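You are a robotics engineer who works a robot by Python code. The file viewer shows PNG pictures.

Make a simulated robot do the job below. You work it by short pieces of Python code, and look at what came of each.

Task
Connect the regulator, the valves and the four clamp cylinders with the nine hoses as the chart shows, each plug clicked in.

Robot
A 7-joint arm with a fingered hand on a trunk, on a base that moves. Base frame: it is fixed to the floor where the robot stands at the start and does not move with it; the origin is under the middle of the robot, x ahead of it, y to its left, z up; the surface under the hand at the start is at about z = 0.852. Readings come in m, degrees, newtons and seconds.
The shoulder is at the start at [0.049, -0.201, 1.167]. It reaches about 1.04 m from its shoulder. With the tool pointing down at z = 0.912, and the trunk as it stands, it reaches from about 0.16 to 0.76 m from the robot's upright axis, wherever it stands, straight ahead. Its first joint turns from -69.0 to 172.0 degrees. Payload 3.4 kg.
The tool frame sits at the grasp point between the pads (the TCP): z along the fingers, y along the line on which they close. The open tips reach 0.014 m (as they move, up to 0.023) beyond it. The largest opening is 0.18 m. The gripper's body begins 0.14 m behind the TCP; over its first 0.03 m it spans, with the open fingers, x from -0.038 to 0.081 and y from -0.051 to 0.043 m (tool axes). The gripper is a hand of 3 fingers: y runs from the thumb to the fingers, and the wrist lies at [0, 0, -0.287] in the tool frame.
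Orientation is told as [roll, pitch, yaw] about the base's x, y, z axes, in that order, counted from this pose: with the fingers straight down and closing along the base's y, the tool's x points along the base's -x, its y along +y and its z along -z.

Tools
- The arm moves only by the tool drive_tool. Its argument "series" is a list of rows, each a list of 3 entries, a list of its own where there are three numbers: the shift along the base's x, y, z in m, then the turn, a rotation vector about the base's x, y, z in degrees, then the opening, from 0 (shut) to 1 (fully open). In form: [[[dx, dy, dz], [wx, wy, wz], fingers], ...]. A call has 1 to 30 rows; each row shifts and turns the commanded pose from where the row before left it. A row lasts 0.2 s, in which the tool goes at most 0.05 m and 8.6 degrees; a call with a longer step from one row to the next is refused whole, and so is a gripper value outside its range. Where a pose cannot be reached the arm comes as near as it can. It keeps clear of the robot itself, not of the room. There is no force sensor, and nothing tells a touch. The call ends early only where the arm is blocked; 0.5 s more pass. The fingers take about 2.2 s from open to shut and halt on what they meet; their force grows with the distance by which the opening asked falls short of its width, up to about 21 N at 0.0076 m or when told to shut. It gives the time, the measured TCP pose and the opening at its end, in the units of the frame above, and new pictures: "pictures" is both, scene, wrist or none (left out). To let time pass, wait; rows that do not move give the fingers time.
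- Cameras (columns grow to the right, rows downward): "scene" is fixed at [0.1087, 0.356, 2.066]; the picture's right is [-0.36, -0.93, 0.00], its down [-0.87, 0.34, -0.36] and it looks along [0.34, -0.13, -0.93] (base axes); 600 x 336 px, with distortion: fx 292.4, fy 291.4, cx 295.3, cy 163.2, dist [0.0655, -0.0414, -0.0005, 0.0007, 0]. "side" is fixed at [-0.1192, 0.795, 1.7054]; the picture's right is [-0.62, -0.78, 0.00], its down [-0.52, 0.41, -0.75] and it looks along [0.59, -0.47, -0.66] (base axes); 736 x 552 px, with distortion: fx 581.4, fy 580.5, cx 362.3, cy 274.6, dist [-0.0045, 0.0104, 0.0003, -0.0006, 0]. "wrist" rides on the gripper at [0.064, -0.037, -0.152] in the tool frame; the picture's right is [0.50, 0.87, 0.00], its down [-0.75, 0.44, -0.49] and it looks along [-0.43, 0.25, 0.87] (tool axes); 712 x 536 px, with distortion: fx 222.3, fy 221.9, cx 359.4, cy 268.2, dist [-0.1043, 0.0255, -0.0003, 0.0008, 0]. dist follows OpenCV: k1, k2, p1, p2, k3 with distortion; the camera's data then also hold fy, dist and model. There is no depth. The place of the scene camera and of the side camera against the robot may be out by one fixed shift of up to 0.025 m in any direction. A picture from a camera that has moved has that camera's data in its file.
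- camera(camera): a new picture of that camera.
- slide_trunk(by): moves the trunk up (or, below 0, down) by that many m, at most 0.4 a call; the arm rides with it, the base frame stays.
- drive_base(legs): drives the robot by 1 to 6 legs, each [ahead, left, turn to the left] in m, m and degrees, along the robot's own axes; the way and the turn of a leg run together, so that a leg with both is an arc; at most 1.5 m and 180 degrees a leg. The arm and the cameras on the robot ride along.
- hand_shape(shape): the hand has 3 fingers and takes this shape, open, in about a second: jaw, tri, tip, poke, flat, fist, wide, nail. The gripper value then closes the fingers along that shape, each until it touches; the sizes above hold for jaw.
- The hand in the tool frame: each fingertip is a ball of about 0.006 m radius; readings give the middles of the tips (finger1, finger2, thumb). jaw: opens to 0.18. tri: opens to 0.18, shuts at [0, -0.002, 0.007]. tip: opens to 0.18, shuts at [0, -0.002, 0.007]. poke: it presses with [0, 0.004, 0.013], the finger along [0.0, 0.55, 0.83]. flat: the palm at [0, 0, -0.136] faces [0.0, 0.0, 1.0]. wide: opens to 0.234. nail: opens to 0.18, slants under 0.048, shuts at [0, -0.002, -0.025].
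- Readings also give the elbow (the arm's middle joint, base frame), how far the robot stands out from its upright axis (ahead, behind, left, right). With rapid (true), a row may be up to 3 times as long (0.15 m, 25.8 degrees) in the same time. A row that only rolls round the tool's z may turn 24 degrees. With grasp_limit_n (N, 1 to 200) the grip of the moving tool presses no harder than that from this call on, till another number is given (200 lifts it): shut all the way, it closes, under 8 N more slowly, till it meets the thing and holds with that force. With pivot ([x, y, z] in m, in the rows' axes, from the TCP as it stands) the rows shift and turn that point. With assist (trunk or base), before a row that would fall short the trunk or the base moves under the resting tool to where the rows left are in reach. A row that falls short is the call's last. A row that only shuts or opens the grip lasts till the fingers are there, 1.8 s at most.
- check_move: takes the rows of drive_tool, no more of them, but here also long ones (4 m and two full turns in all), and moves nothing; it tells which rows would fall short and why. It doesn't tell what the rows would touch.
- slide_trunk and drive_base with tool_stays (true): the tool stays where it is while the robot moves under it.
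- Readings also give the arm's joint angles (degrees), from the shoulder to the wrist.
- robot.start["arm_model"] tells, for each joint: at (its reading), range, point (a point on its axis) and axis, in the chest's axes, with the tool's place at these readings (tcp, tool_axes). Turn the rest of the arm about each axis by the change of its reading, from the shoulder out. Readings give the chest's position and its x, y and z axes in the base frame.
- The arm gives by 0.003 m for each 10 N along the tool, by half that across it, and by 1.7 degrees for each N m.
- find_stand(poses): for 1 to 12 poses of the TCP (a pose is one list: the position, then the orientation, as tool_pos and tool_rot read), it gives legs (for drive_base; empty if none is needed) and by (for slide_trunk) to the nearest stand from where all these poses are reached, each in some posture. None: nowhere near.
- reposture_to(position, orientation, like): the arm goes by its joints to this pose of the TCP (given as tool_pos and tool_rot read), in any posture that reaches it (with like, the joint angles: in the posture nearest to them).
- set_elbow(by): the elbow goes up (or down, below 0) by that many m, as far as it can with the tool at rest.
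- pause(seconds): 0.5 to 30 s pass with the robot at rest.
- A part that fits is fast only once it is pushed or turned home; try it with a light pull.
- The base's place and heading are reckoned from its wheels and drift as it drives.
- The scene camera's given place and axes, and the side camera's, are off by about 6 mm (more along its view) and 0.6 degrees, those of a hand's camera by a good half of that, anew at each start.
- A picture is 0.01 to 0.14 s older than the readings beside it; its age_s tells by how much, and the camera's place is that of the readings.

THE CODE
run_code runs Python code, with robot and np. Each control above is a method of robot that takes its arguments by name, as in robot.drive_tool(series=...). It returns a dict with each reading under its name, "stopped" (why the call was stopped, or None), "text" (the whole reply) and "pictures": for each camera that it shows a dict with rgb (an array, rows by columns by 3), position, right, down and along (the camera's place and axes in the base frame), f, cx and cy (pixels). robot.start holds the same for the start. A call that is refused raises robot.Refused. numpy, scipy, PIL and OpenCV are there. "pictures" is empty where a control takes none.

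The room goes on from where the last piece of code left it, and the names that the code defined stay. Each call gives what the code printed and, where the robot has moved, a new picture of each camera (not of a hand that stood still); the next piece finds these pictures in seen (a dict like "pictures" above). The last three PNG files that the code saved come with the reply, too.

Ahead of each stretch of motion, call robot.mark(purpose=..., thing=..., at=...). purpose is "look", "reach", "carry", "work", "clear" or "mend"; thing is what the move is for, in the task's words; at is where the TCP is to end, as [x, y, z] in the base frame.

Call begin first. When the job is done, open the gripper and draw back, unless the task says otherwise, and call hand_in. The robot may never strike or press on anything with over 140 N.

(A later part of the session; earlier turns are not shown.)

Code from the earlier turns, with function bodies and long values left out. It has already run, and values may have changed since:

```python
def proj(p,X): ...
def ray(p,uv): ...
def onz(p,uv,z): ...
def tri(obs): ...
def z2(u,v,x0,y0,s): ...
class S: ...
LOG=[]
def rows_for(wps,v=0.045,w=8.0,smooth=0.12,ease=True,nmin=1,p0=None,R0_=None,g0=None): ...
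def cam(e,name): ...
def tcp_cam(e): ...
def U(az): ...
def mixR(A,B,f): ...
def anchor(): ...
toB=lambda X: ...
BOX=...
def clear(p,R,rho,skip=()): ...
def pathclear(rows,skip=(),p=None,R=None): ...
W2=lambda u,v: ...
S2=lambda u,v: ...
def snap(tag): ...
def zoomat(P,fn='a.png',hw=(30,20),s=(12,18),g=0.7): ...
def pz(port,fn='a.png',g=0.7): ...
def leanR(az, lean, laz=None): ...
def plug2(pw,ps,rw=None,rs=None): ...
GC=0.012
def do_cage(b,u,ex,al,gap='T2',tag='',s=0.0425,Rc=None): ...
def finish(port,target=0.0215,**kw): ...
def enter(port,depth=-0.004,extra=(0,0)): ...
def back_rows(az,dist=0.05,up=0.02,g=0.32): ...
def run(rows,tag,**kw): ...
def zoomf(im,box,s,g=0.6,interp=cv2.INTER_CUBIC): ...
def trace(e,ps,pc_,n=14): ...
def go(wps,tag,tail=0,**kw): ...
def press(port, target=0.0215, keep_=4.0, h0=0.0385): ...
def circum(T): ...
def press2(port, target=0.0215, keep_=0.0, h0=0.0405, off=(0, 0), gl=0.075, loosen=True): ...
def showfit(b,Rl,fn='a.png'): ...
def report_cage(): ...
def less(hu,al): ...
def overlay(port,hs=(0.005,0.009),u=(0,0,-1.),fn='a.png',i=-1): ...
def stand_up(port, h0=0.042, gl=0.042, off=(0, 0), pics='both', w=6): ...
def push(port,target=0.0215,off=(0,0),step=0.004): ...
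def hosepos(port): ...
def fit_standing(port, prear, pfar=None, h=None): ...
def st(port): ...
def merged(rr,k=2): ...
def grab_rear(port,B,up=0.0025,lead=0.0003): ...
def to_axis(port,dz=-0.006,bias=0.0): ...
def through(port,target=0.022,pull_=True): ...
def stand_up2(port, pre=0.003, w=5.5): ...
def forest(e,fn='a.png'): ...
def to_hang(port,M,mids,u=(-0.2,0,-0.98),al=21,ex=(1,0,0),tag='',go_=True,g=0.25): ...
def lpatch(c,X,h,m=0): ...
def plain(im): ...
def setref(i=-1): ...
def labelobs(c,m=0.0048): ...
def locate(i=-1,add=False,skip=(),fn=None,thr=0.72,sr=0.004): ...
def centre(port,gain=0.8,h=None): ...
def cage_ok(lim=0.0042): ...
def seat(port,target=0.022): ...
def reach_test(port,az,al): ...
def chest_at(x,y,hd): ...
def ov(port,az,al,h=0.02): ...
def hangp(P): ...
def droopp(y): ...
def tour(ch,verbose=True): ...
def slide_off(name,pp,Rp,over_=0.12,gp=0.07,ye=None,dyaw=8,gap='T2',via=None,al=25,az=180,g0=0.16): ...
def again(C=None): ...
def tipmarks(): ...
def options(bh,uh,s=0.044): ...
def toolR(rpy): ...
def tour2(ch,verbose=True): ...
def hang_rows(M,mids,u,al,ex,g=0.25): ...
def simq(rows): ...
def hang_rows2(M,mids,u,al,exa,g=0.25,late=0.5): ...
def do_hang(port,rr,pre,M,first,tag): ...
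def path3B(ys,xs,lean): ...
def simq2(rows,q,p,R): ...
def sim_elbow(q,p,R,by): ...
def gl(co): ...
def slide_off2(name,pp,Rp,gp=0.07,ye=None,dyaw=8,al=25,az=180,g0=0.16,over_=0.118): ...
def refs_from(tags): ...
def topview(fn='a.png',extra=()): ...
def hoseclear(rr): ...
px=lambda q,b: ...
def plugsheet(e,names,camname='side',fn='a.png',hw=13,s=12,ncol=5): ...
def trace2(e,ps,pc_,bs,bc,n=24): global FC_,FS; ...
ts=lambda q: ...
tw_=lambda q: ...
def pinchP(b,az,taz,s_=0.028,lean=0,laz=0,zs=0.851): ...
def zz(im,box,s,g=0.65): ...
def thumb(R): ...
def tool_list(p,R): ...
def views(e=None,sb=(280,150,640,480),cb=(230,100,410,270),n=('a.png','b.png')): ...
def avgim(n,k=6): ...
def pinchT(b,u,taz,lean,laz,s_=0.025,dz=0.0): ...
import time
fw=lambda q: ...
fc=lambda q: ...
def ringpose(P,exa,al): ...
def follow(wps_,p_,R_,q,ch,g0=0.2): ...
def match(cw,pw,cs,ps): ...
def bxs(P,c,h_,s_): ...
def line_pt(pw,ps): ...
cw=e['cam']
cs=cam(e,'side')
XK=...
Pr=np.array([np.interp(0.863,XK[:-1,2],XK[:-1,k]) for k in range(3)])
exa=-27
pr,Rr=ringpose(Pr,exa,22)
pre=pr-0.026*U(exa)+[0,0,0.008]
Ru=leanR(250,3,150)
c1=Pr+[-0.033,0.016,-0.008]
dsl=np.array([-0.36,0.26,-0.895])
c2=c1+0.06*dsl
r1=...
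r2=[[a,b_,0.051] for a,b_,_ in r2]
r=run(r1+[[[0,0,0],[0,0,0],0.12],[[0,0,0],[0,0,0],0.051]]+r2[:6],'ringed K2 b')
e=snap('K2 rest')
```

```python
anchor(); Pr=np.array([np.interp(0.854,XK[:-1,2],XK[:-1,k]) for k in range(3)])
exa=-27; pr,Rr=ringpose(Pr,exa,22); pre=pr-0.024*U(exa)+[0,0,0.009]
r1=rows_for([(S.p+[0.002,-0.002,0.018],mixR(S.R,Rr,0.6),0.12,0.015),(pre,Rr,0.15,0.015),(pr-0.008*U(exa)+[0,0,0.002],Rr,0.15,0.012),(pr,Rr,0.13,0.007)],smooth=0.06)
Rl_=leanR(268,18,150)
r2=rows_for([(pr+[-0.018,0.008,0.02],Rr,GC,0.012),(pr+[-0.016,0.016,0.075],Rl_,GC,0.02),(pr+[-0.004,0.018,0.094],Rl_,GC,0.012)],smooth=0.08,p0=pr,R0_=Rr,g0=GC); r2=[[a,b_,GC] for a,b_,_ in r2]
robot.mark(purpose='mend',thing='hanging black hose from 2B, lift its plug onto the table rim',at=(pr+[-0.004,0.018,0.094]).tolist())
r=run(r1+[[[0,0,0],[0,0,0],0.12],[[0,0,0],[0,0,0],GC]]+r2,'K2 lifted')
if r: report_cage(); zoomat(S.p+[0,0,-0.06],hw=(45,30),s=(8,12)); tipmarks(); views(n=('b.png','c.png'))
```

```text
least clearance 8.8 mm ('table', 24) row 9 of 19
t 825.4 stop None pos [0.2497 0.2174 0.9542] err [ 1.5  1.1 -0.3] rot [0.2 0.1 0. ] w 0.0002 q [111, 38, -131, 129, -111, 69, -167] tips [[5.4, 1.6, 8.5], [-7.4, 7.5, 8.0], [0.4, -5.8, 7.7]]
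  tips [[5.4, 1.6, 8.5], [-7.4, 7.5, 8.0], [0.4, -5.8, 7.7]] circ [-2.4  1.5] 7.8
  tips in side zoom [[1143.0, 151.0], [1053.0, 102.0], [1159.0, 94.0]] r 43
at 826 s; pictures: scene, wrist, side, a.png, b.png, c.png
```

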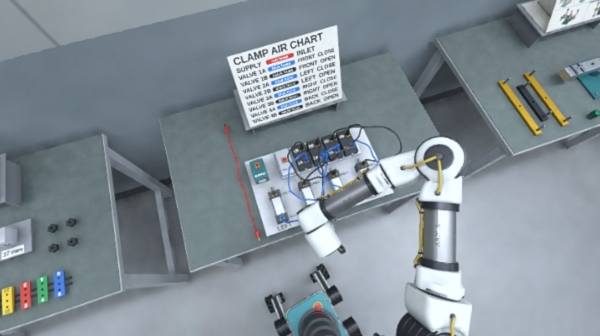

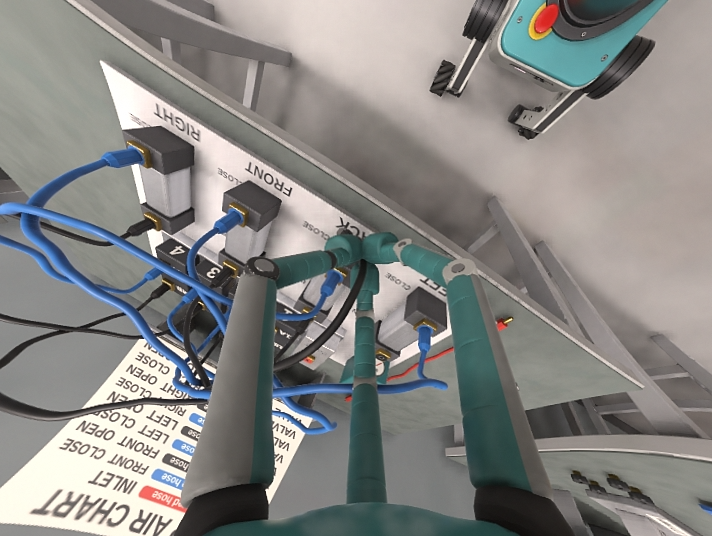

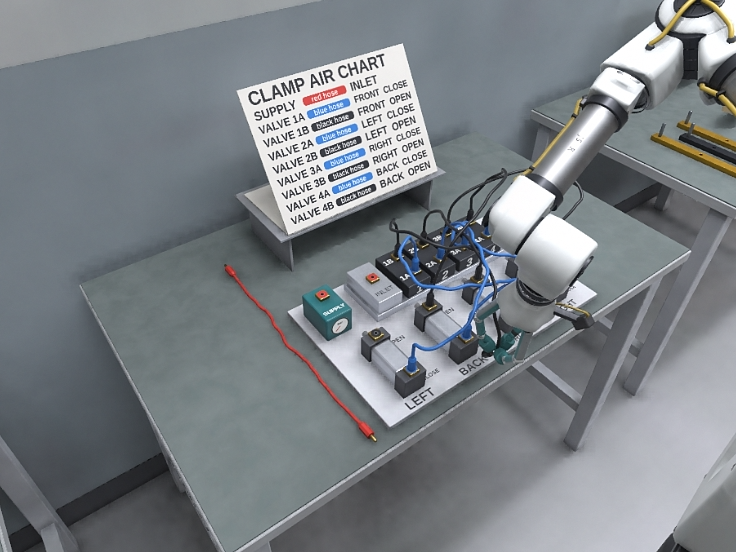

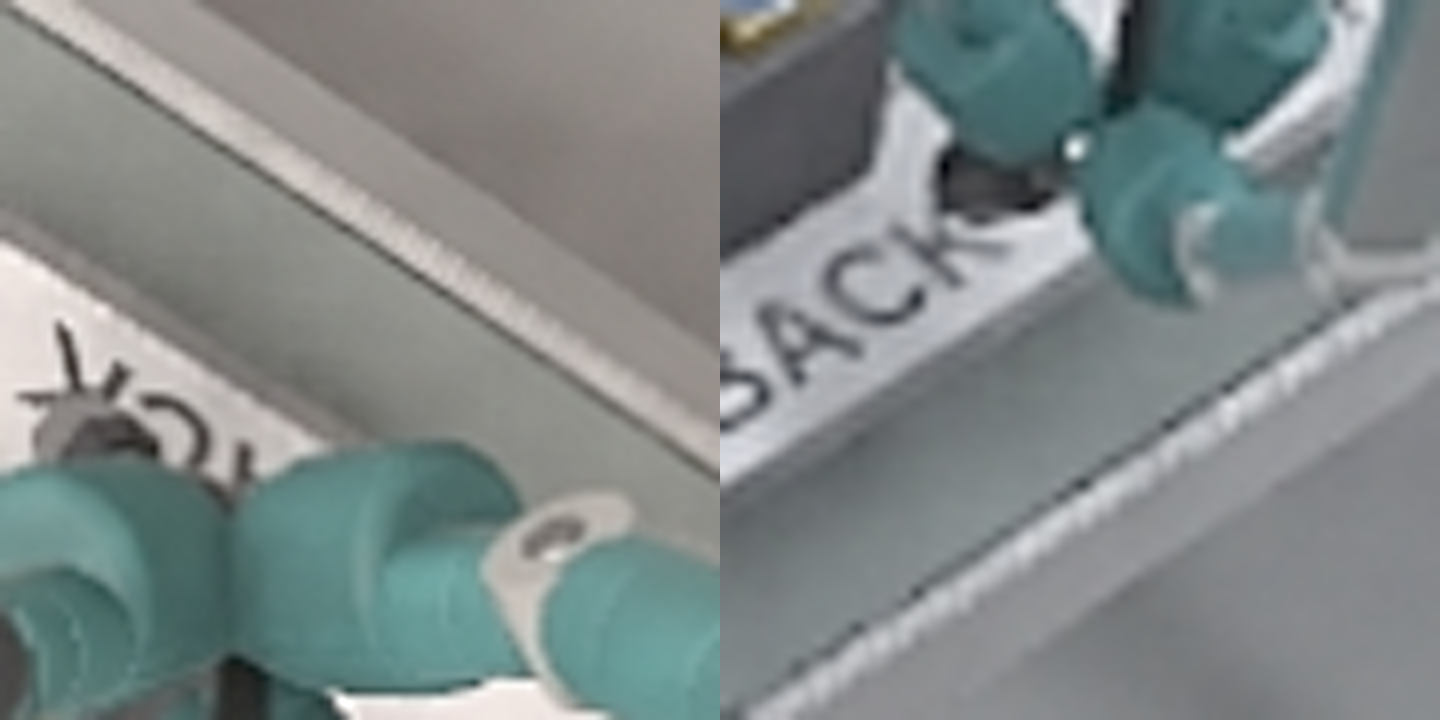

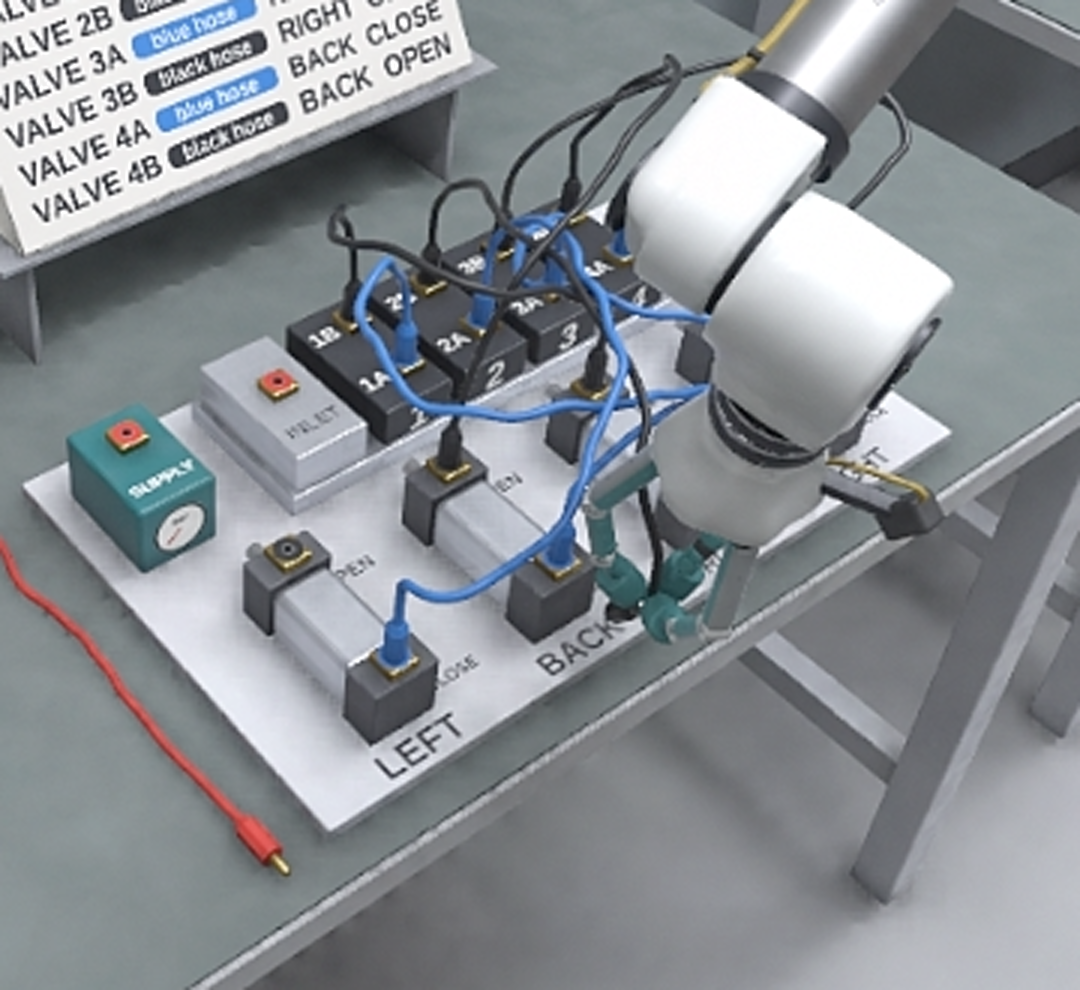

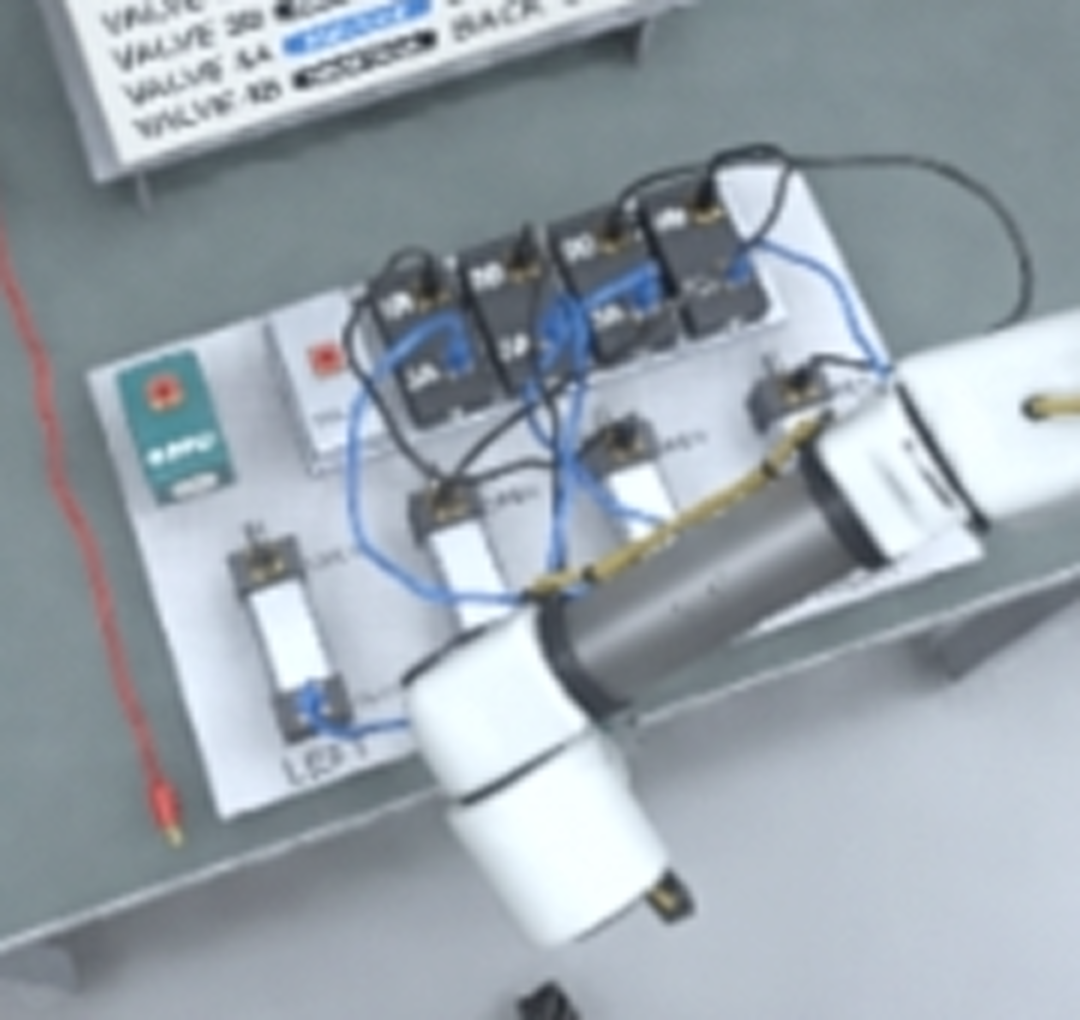

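```python
sd=avgim('side',4); e=LOG[-1]; zoomat([0.285,0.2,0.89],hw=(24,15),s=(15,24),g=0.55); tipmarks()
```

```text
tips in side zoom [[1447.0, 301.0], [1266.0, 205.0], [1478.0, 189.0]] r 85
at 826 s; pictures: a.png
```

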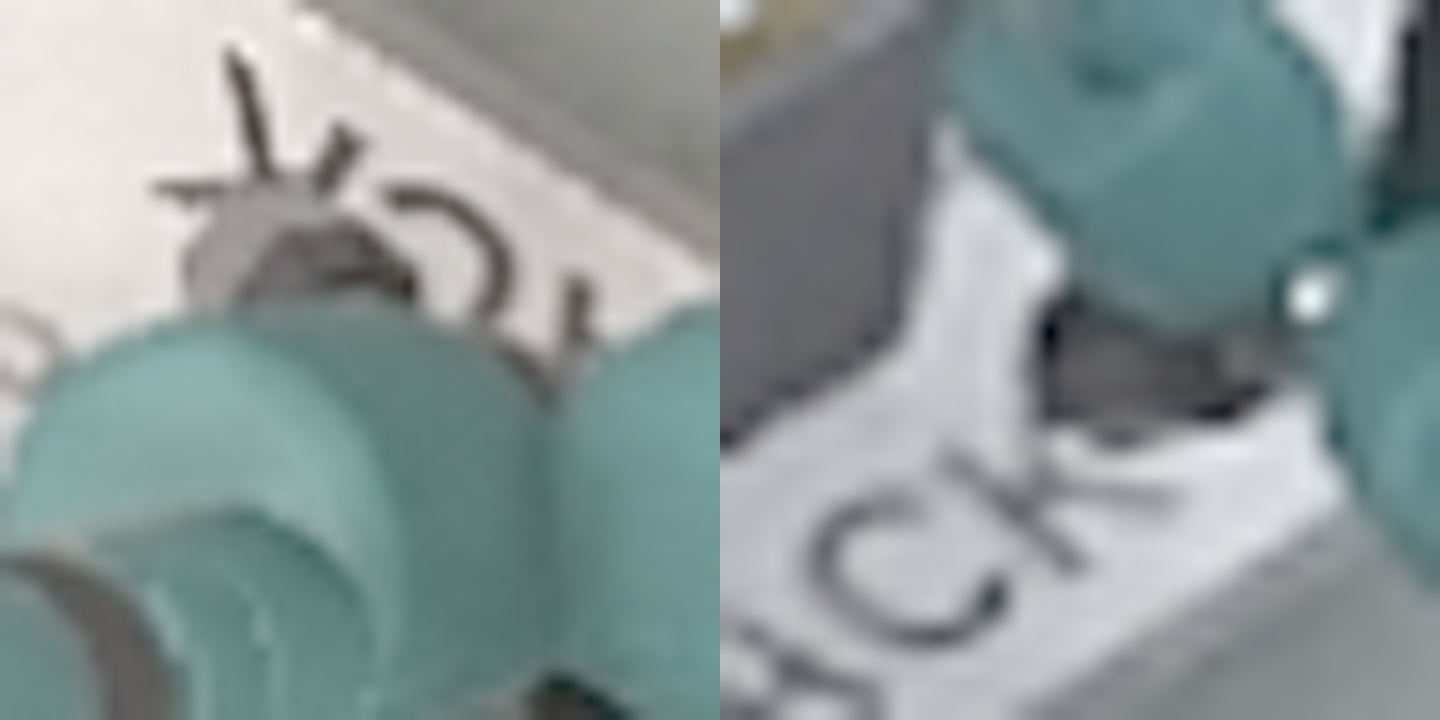

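```python
S.az0,S.pit0=-30,55; bh,uh=plug2((250,245),(1022,372),rw=(338,326),rs=(1275,330))
e=LOG[-1]; p,R=e['tcp']; cc_,rr_=circum(e['r']['fingertips']); c=p+R@np.r_[cc_,0.008]; print('ring',c,'shoulder',bh-0.0438*uh,np.linalg.norm(bh-0.0438*uh-c),'u',uh,'in tool',R.T@uh,R.T@(bh-p))
print('BC cylinder',BOX['cylB'],toB(bh),BOX['board'])
```

```text
ball [0.2995 0.1866 0.8653] az -22 pitch 54 res [-0.9, 2.0, 2.1, 2.6, -0.8, -0.6, -1.6, 0.8, 0.1, -0.0]
ring [0.2553 0.2168 0.9481] shoulder [0.2757 0.1961 0.9008] 0.055531025325729004 u [ 0.5446 -0.2179 -0.8099] in tool [-0.3069 -0.0733  0.9489] [-0.0229 -0.0144  0.1032]
BC cylinder (array([-0.1433,  0.0399,  0.8752]), array([0.0652, 0.024 , 0.0252])) [-0.2245  0.0198  0.8653] (array([-0.069 , -0.03  ,  0.8455]), array([0.169 , 0.279 , 0.0055]))
at 826 s; pictures: none, as the robot has not moved
```

```python
anchor(); p0=S.p.copy(); Ra=S.R.copy()
rr=rows_for([(p0+[-0.028,-0.004,-0.004],Ra,GC,0.014),(p0+[-0.030,-0.005,-0.025],Ra,GC,0.009)],smooth=0.06); rr=[[a,b_,GC] for a,b_,_ in rr]
r=run(rr,'K2 stands')
if r: report_cage(); zoomat([0.255,0.19,0.865],hw=(36,24),s=(10,15),g=0.6); tipmarks()
```

```text
least clearance 70.9 mm ('pBC', 24) row 0 of 6
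t 827.3 stop None pos [0.2181 0.2124 0.9293] err [-2.7  0.9 -1. ] rot [0.3 0.  0.1] w 0.0002 q [107, 37, -132, 133, -117, 71, -160] tips [[5.4, 1.6, 8.5], [-7.4, 7.5, 8.0], [0.4, -5.8, 7.7]]
  tips [[5.4, 1.6, 8.5], [-7.4, 7.5, 8.0], [0.4, -5.8, 7.7]] circ [-2.4  1.5] 7.8
  tips in side zoom [[1303.0, 380.0], [1189.0, 319.0], [1322.0, 308.0]] r 53
at 827 s; pictures: scene, wrist, side, a.png
```

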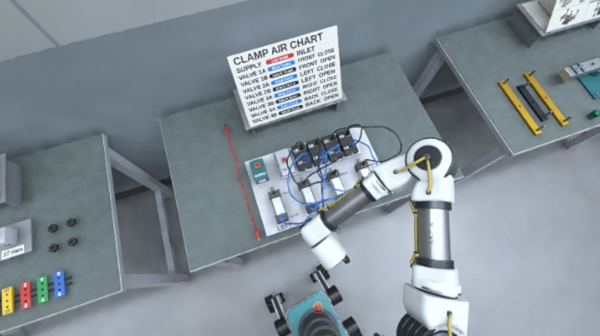

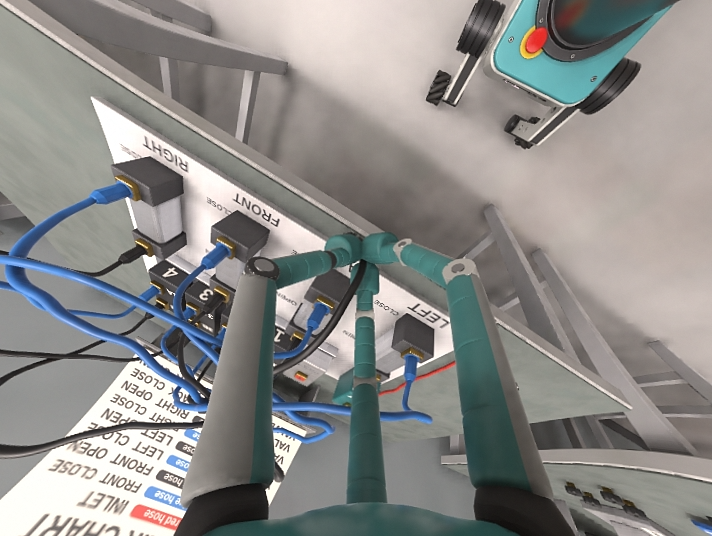

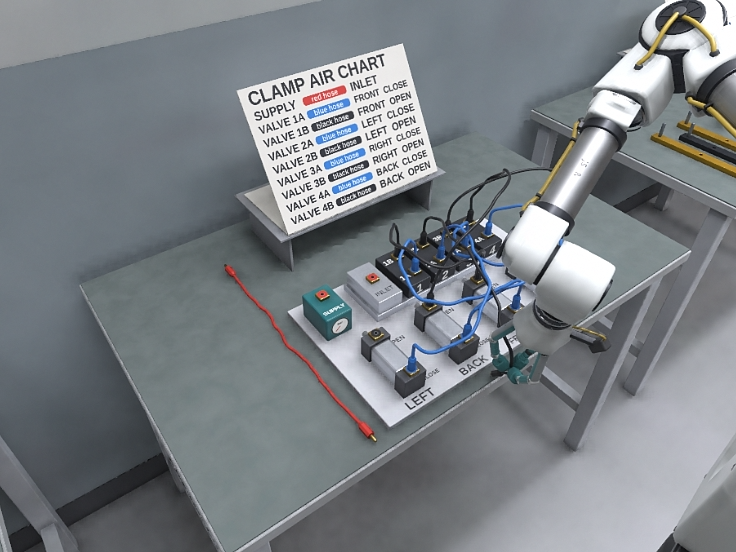

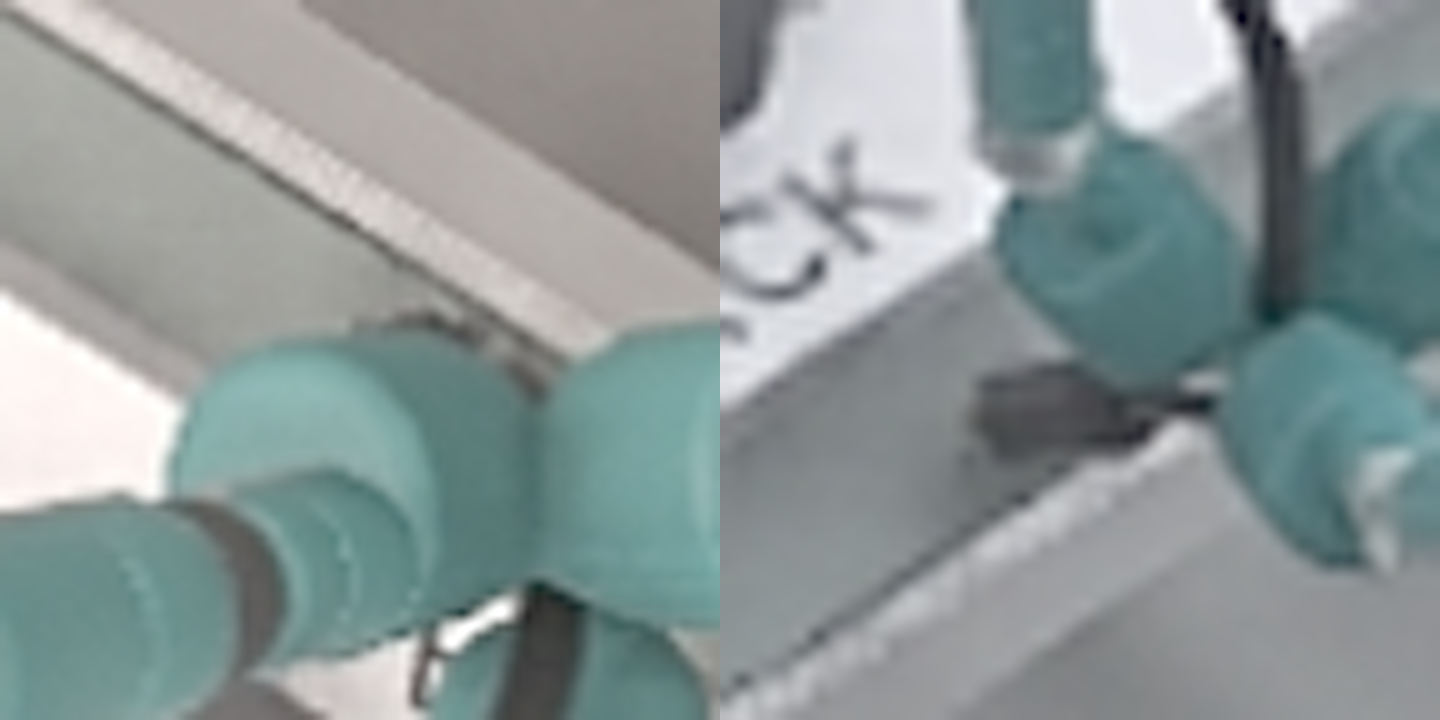

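```python
e=LOG[-1]; print('tip',onz(cam(e,'side'),S2(962,420),0.844))
rr=[[[0.006,-0.003,0.002],[0,0,0],GC]]*2+[[[0.003,-0.001,0.001],[0,0,0],GC],[[0,0,0],[0,0,0],0.15],[[0,0,0],[0,0,0],0.15]]
r=run(rr,'K2 let stand')
if r: time.sleep(1.5); S.C0=np.array([0.255,0.19,0.865]); again(); tipmarks(); views(n=('b.png','c.png'))
```

```text
tip [[0.2704 0.1926 0.844 ]]
  least clearance 63.2 mm ('cylB', 24) row 3 of 5
t 829.0 stop None pos [0.2329 0.2031 0.9338] err [-2.9 -1.5 -1.5] rot [0.3 0.  0.1] w 0.0269 q [109, 39, -133, 132, -116, 69, -164] tips [[18.5, 9.8, 6.9], [-18.0, 10.0, 6.4], [0.3, -19.8, 8.1]]
  tips in side zoom [[1247.0, 357.0], [1073.0, 160.0], [1307.0, 153.0]] r 42
at 829 s; pictures: scene, wrist, side, a.png, b.png, c.png
```

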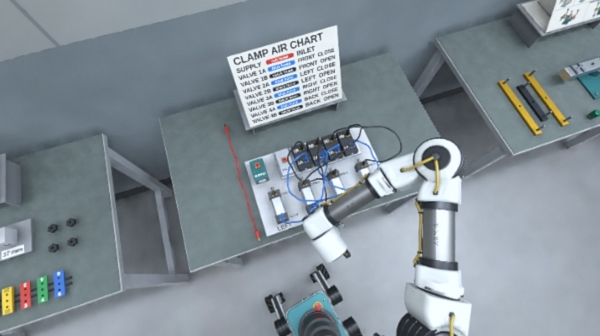

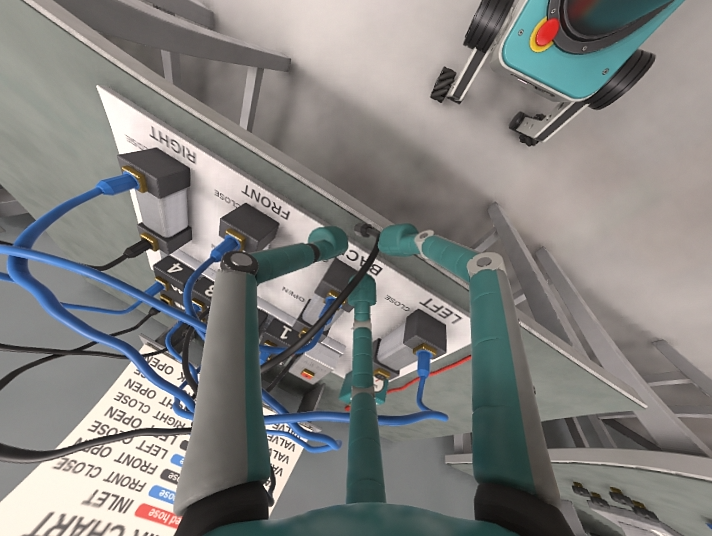

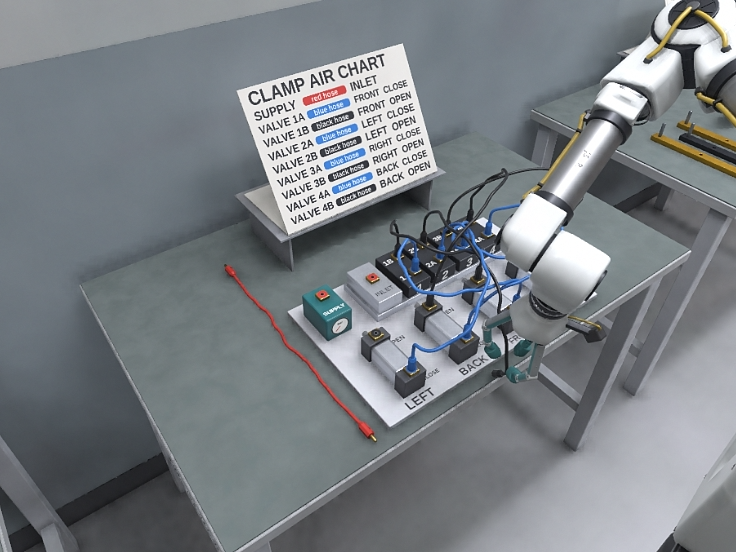

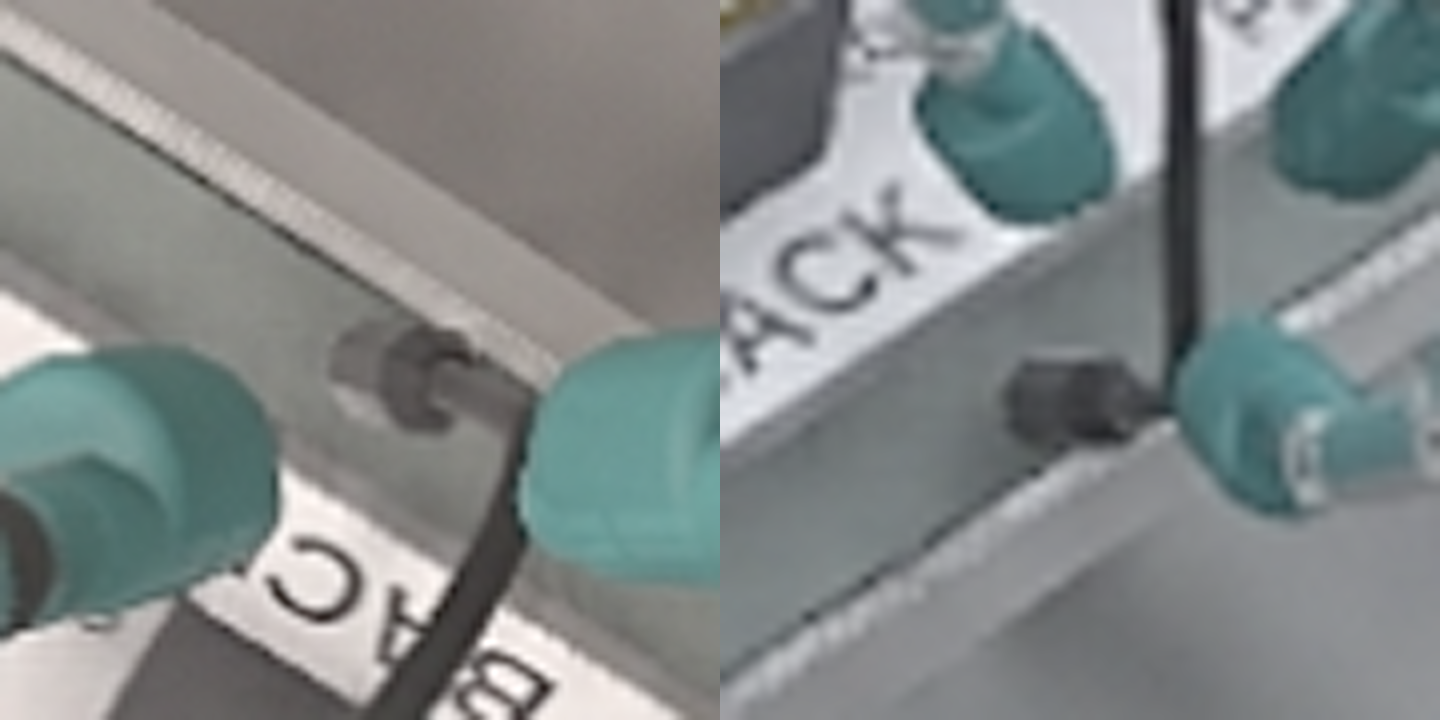

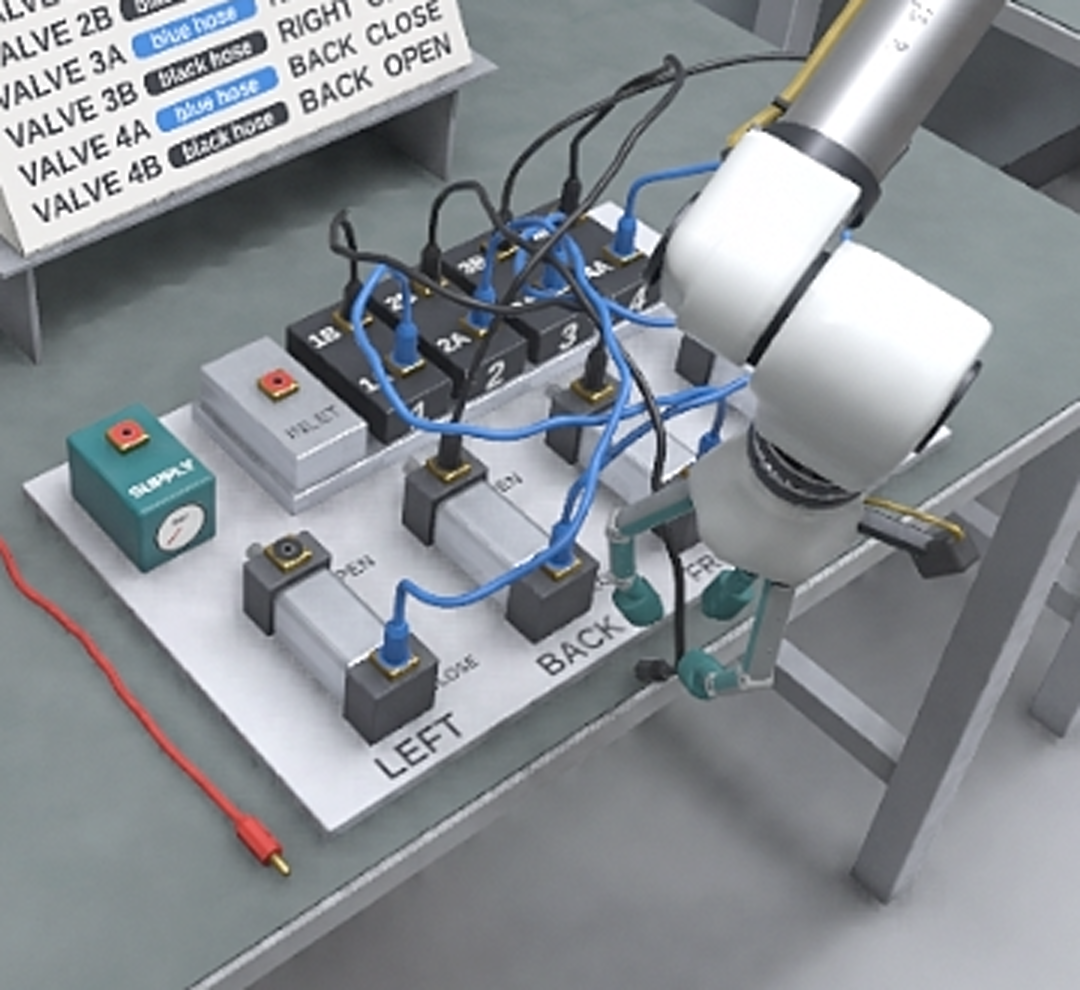

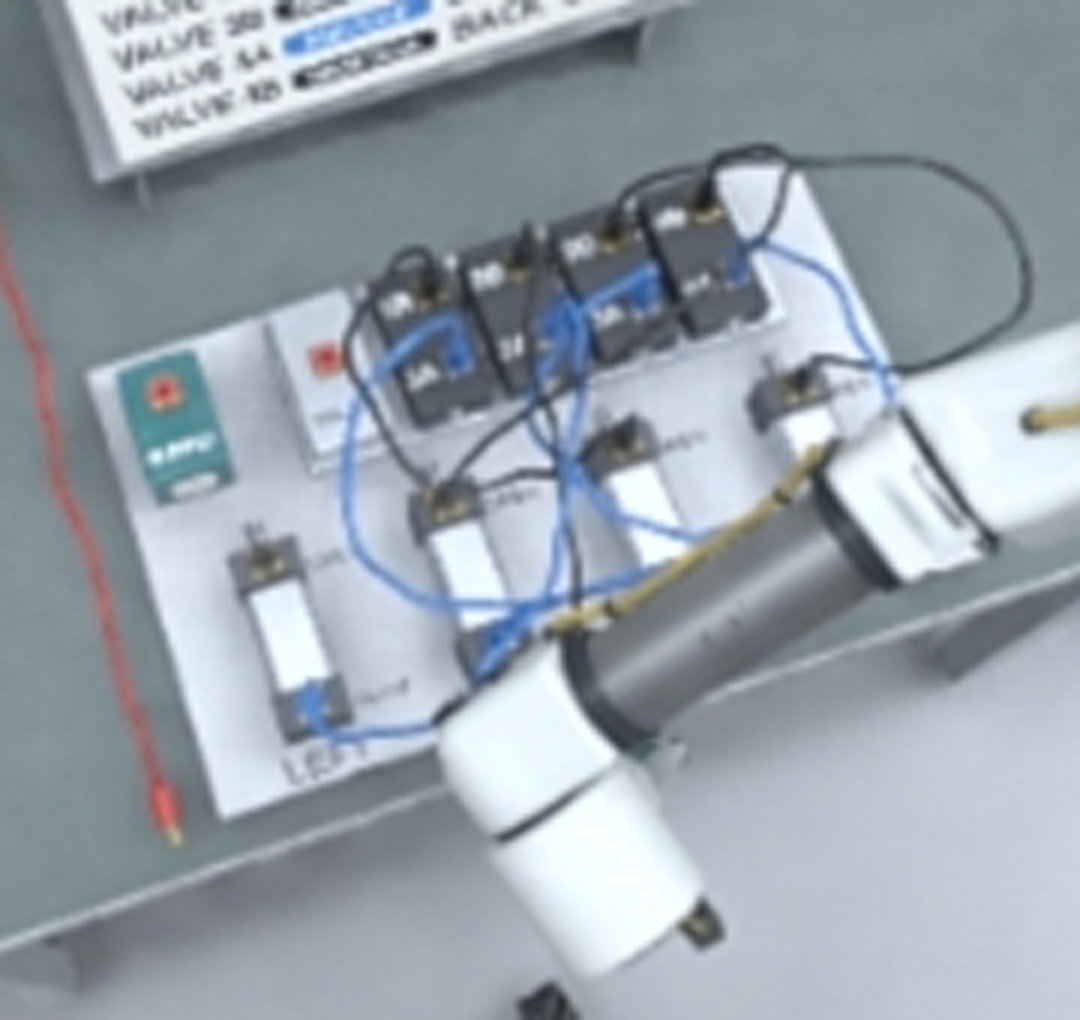

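```python
S.az0,S.pit0=-30,55; bh,uh=plug2((350,352),(1012,397),rw=(450,388),rs=(1138,399))
e=LOG[-1]; cw=e['cam']; cs=cam(e,'side'); p,R=e['tcp']; print('shoulder',bh-0.0438*uh,uh,'in tool',R.T@uh)
XK=match(cw,[(450,388),(500,405),(525,440),(505,520),(470,600),(430,665),(385,715)],cs,[(1160,400),(1182,360),(1184,300),(1182,220),(1181,140),(1180,60)]); print(XK.round(4))
sh_=bh-0.0438*uh
for th,ln,lz in ((268,25,150),(268,32,145),(268,38,145),(262,42,145),(255,42,140),(262,48,145)):
    Rc=leanR(th,ln,lz); pc=sh_-Rc@[0,0,0.007]; rr=rows_for([(pc,Rc,0.15,0.015)]); o=robot.check_move(series=rr)
    print(th,ln,lz,(Rc.T@uh).round(2),'clear %.0f'%(clear(pc,Rc,0.02)[0]*1e3),simq(rr)[0][-1].round(),'OK' if 'every row' in o['text'] else o['text'][:150])
```

```text
ball [0.268  0.1873 0.8439] az -26 pitch 50 res [0.0, 1.2, 1.8, 0.9, -0.8, -0.8, -2.0, 0.5, 0.1, -0.2]
shoulder [0.2429 0.1996 0.8777] [ 0.5729 -0.2805 -0.7701] in tool [-0.345  -0.1395  0.9282]
[[ 0.2359  0.2023  0.8874  0.0135]
 [ 0.2301  0.2093  0.9077  0.0688]
 [ 0.2322  0.2094  0.9192  0.0372]
 [ 0.2361  0.2088  0.9329  0.0647]
 [ 0.24    0.2062  0.9421  3.473 ]
 [ 0.2415  0.2041  0.9482 14.4588]]
268 25 150 [-0.24 -0.08  0.97] clear 35 [  99.   33. -134.  129. -128.   75. -154.] OK
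268 32 145 [-0.16  0.01  0.99] clear 34 [  96.   25. -134.  128. -129.   84. -147.] OK
268 38 145 [-0.07  0.07  0.99] clear 32 [  93.   20. -134.  127. -131.   91. -142.] OK
262 42 145 [-0.    0.11  0.99] clear 30 [  90.   18. -134.  126. -133.   97. -133.] OK
255 42 140 [-0.01  0.16  0.99] clear 29 [  89.   17. -132.  124. -129.   97. -130.] OK
262 48 145 [0.09 0.16 0.98] clear 28 [  87.   13. -135.  124. -134.  103. -129.] OK
at 829 s; pictures: scene, wrist, side
```

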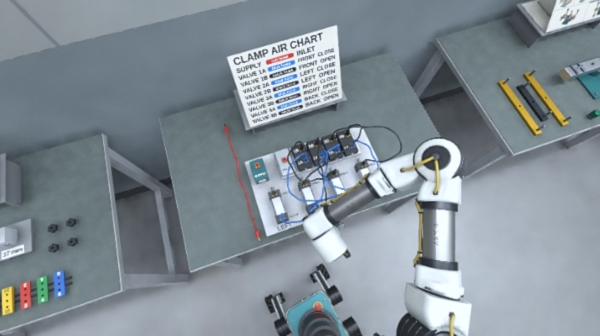

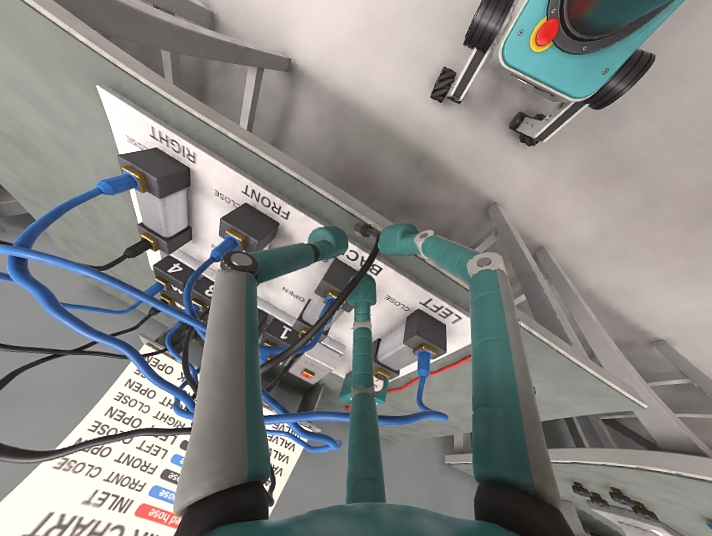

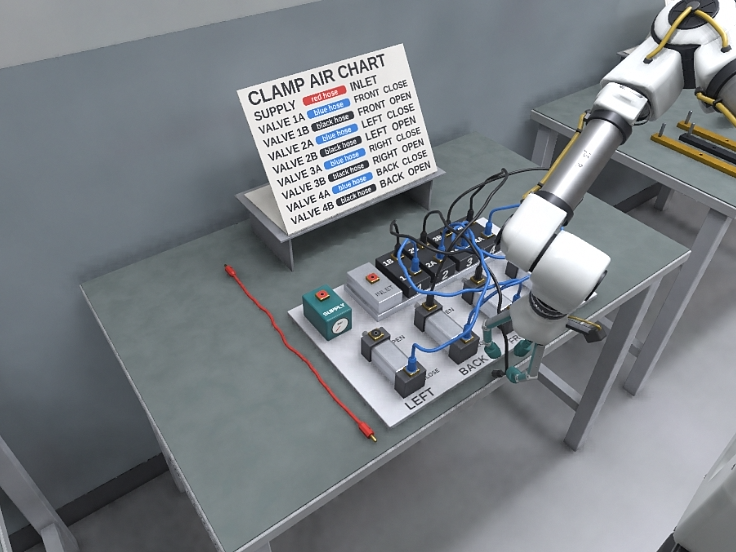

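```python
anchor()
for th,ln,lz in ((268,56,152),(268,52,152),(266,48,150)):
    Rc=leanR(th,ln,lz); Rm=mixR(S.R,Rc,0.55)
    rr=rows_for([(np.array([0.229,0.209,0.908])-Rm@[0,0,0.007],Rm,0.15,0.012),(np.array([0.2335,0.204,0.888])-Rc@[0,0,0.007],Rc,0.15,0.012)],smooth=0.1)
    o=robot.check_move(series=rr+[[[0.01,-0.005,-0.012],[0,0,0],0.15]]); print(th,ln,lz,(Rc.T@uh).round(2),simq(rr)[0][-1].round(),'OK' if 'every row' in o['text'] else o['text'][:200])
    if 'every row' in o['text']: break
rr=[[a,b_,0.15] for a,b_,_ in rr]
robot.mark(purpose='mend',thing='standing black plug at its shoulder',at=(sh_-Rc@[0,0,0.007]).tolist())
r=run(rr+[[[0,0,0],[0,0,0],0.15]],'pre cage K2')
if r: time.sleep(1.0); S.C0=np.array([0.255,0.192,0.862]); again(); tipmarks()
```

```text
268 56 152 [0.24 0.14 0.96] [  83.    6. -140.  126. -138.  112. -124.] OK
  least clearance 40.5 mm ('table', 0) row 5 of 7
t 830.7 stop None pos [0.227  0.2068 0.8933] err [-1.4  0.   1.4] rot [ 0.2 -0.1  0.2] w 0.0263 q [83, 5, -140, 126, -138, 113, -122] tips [[17.0, 9.5, 7.2], [-18.0, 10.0, 6.4], [0.3, -19.8, 8.1]]
  tips in side zoom [[1189.0, 519.0], [1076.0, 331.0], [1298.0, 317.0]] r 41
at 831 s; pictures: scene, wrist, side, a.png
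```

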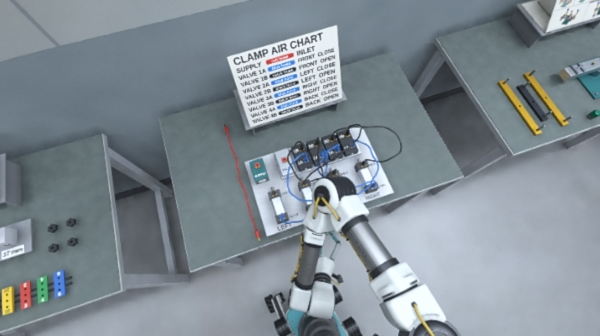

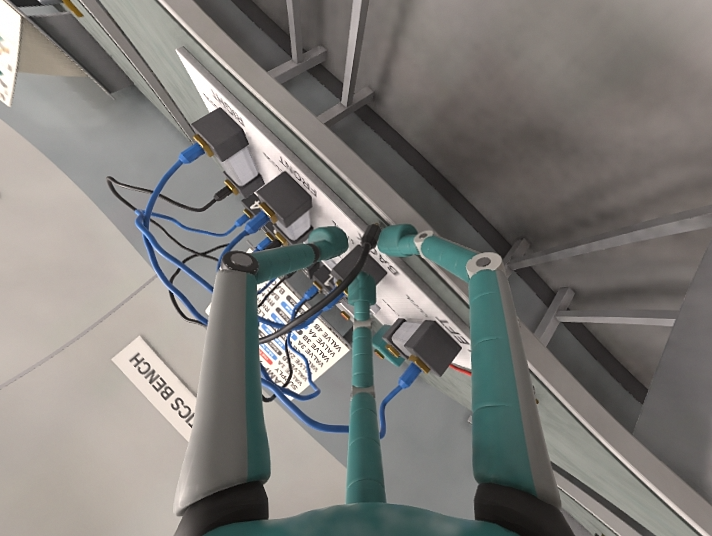

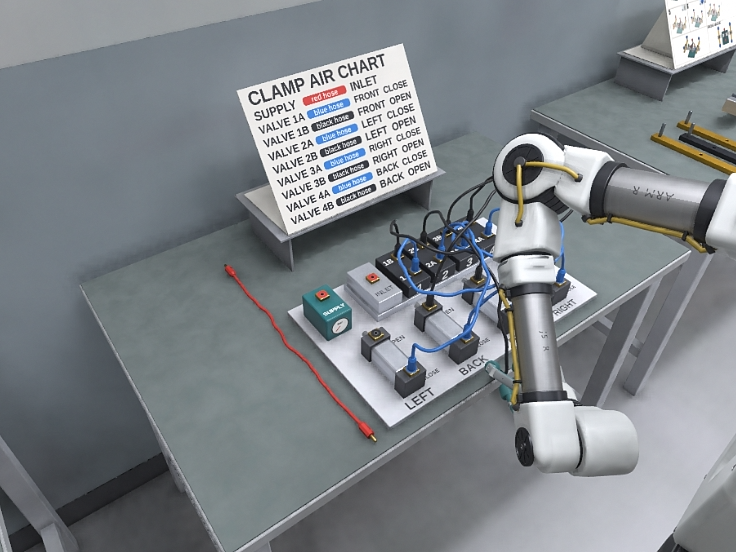

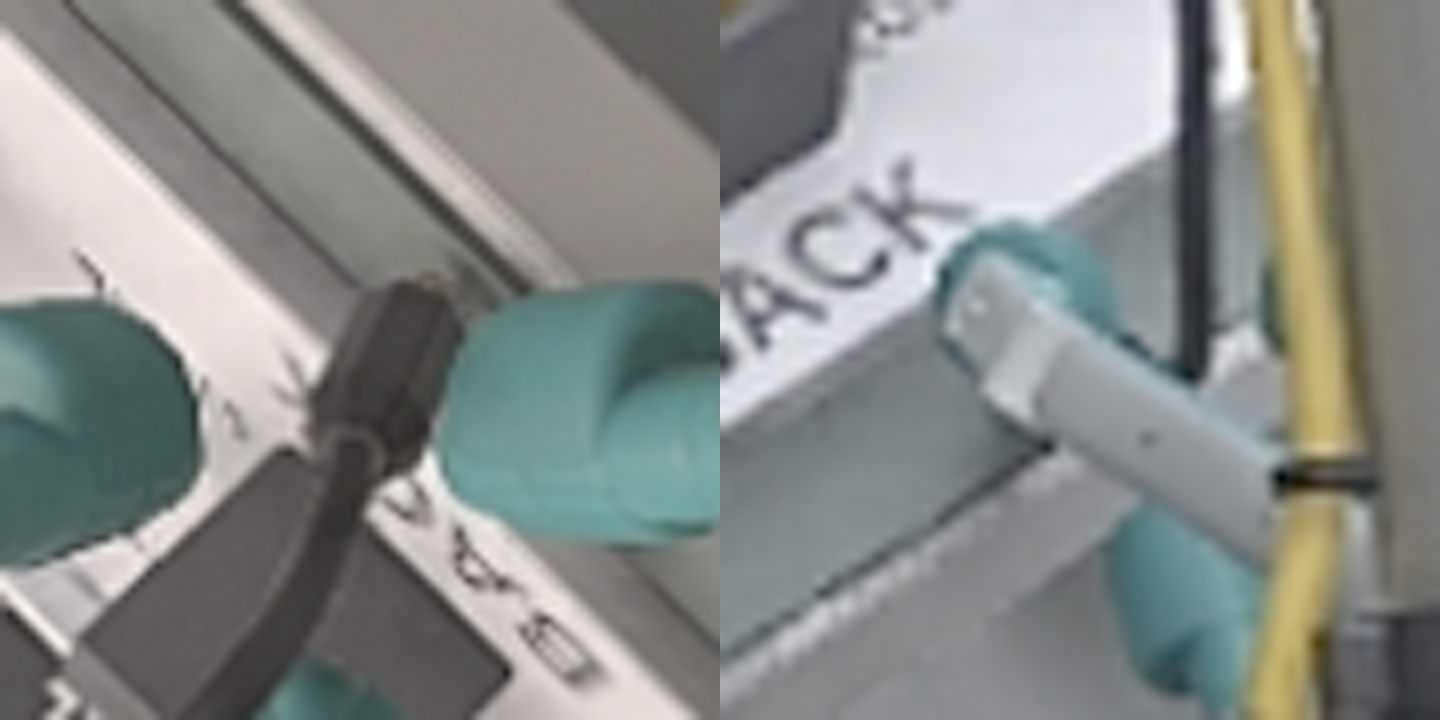

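```python
e=LOG[-1]; cw=e['cam']; p,R=e['tcp']; zp=lambda P:((proj(cw,P)[0]+.5-S.bx[0][:2])*8-.5).round(0)
print('pred ball',zp(bh),'pred rear',zp(bh-0.042*uh),'ring px',zp(p+R@[0,0,0.007]))
bn=onz(cw,W2(428,294),0.8439)[0]; d=ray(cw,W2(350,452))[0]; o_=cw['position']-bn; bq=o_@d; rn=cw['position']+d*(-bq-np.sqrt(bq*bq-(o_@o_-0.042**2))); un=(bn-rn)/0.042
print(bn,bh,un,uh,'shoulder',bn-0.0438*un,sh_,'ring',p+R@[0,0,0.007])
# two hand-camera views together
e0=LOG[[i for i,l in enumerate(LOG) if l['tag']=='again'][-2]]; c0_=e0['cam']; b0x=bxs([0.255,0.19,0.865],c0_,45,8)
print(tri([(c0_,z2(450,388,*b0x)),(cw,W2(350,452))]),tri([(c0_,z2(350,352,*b0x)),(cw,W2(428,294))]))
```

```text
pred ball [419. 289.] pred rear [345. 462.] ring px [312. 546.]
[0.2673 0.1886 0.8439] [0.268  0.1873 0.8439] [ 0.6025 -0.2451 -0.7595] [ 0.5729 -0.2805 -0.7701] shoulder [0.2409 0.1993 0.8772] [0.2429 0.1996 0.8777] ring [0.2317 0.2041 0.8895]
(array([0.2449, 0.1993, 0.8749]), [array([-0.5, -0.5]), array([0.4, 0.7])]) (array([0.268 , 0.1877, 0.8434]), [array([0.5, 0.5]), array([-0.4, -0.6])])
at 831 s; pictures: none, as the robot has not moved
```

```python
ub=(un+uh)/np.linalg.norm(un+uh); bb=np.array([0.2677,0.1880,0.8438])
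Rc=S.R.copy(); do_cage(bb,ub,U(-27),16,tag='K2',s=0.0436,Rc=Rc); report_cage(); pz(None)
```

```text
least clearance 27.1 mm ('table', 0) row 1 of 4
t 833.0 stop None pos [0.2364 0.2046 0.8812] err [-0.6  2.5  0.1] rot [0.1 0.  0.2] w 0.0001 q [83, 5, -141, 124, -139, 111, -123] tips [[5.2, 3.4, 7.5], [-8.6, 6.5, 8.0], [0.3, -6.4, 7.9]]
  rho [6.6 9.3 7.7]
  tips [[5.2, 3.4, 7.5], [-8.6, 6.5, 8.0], [0.3, -6.4, 7.9]] circ [-2.6  1.2] 8.1
  predicted ball px [412 283]  predicted ball px [1036  364]
at 833 s; pictures: scene, wrist, side, a.png
```

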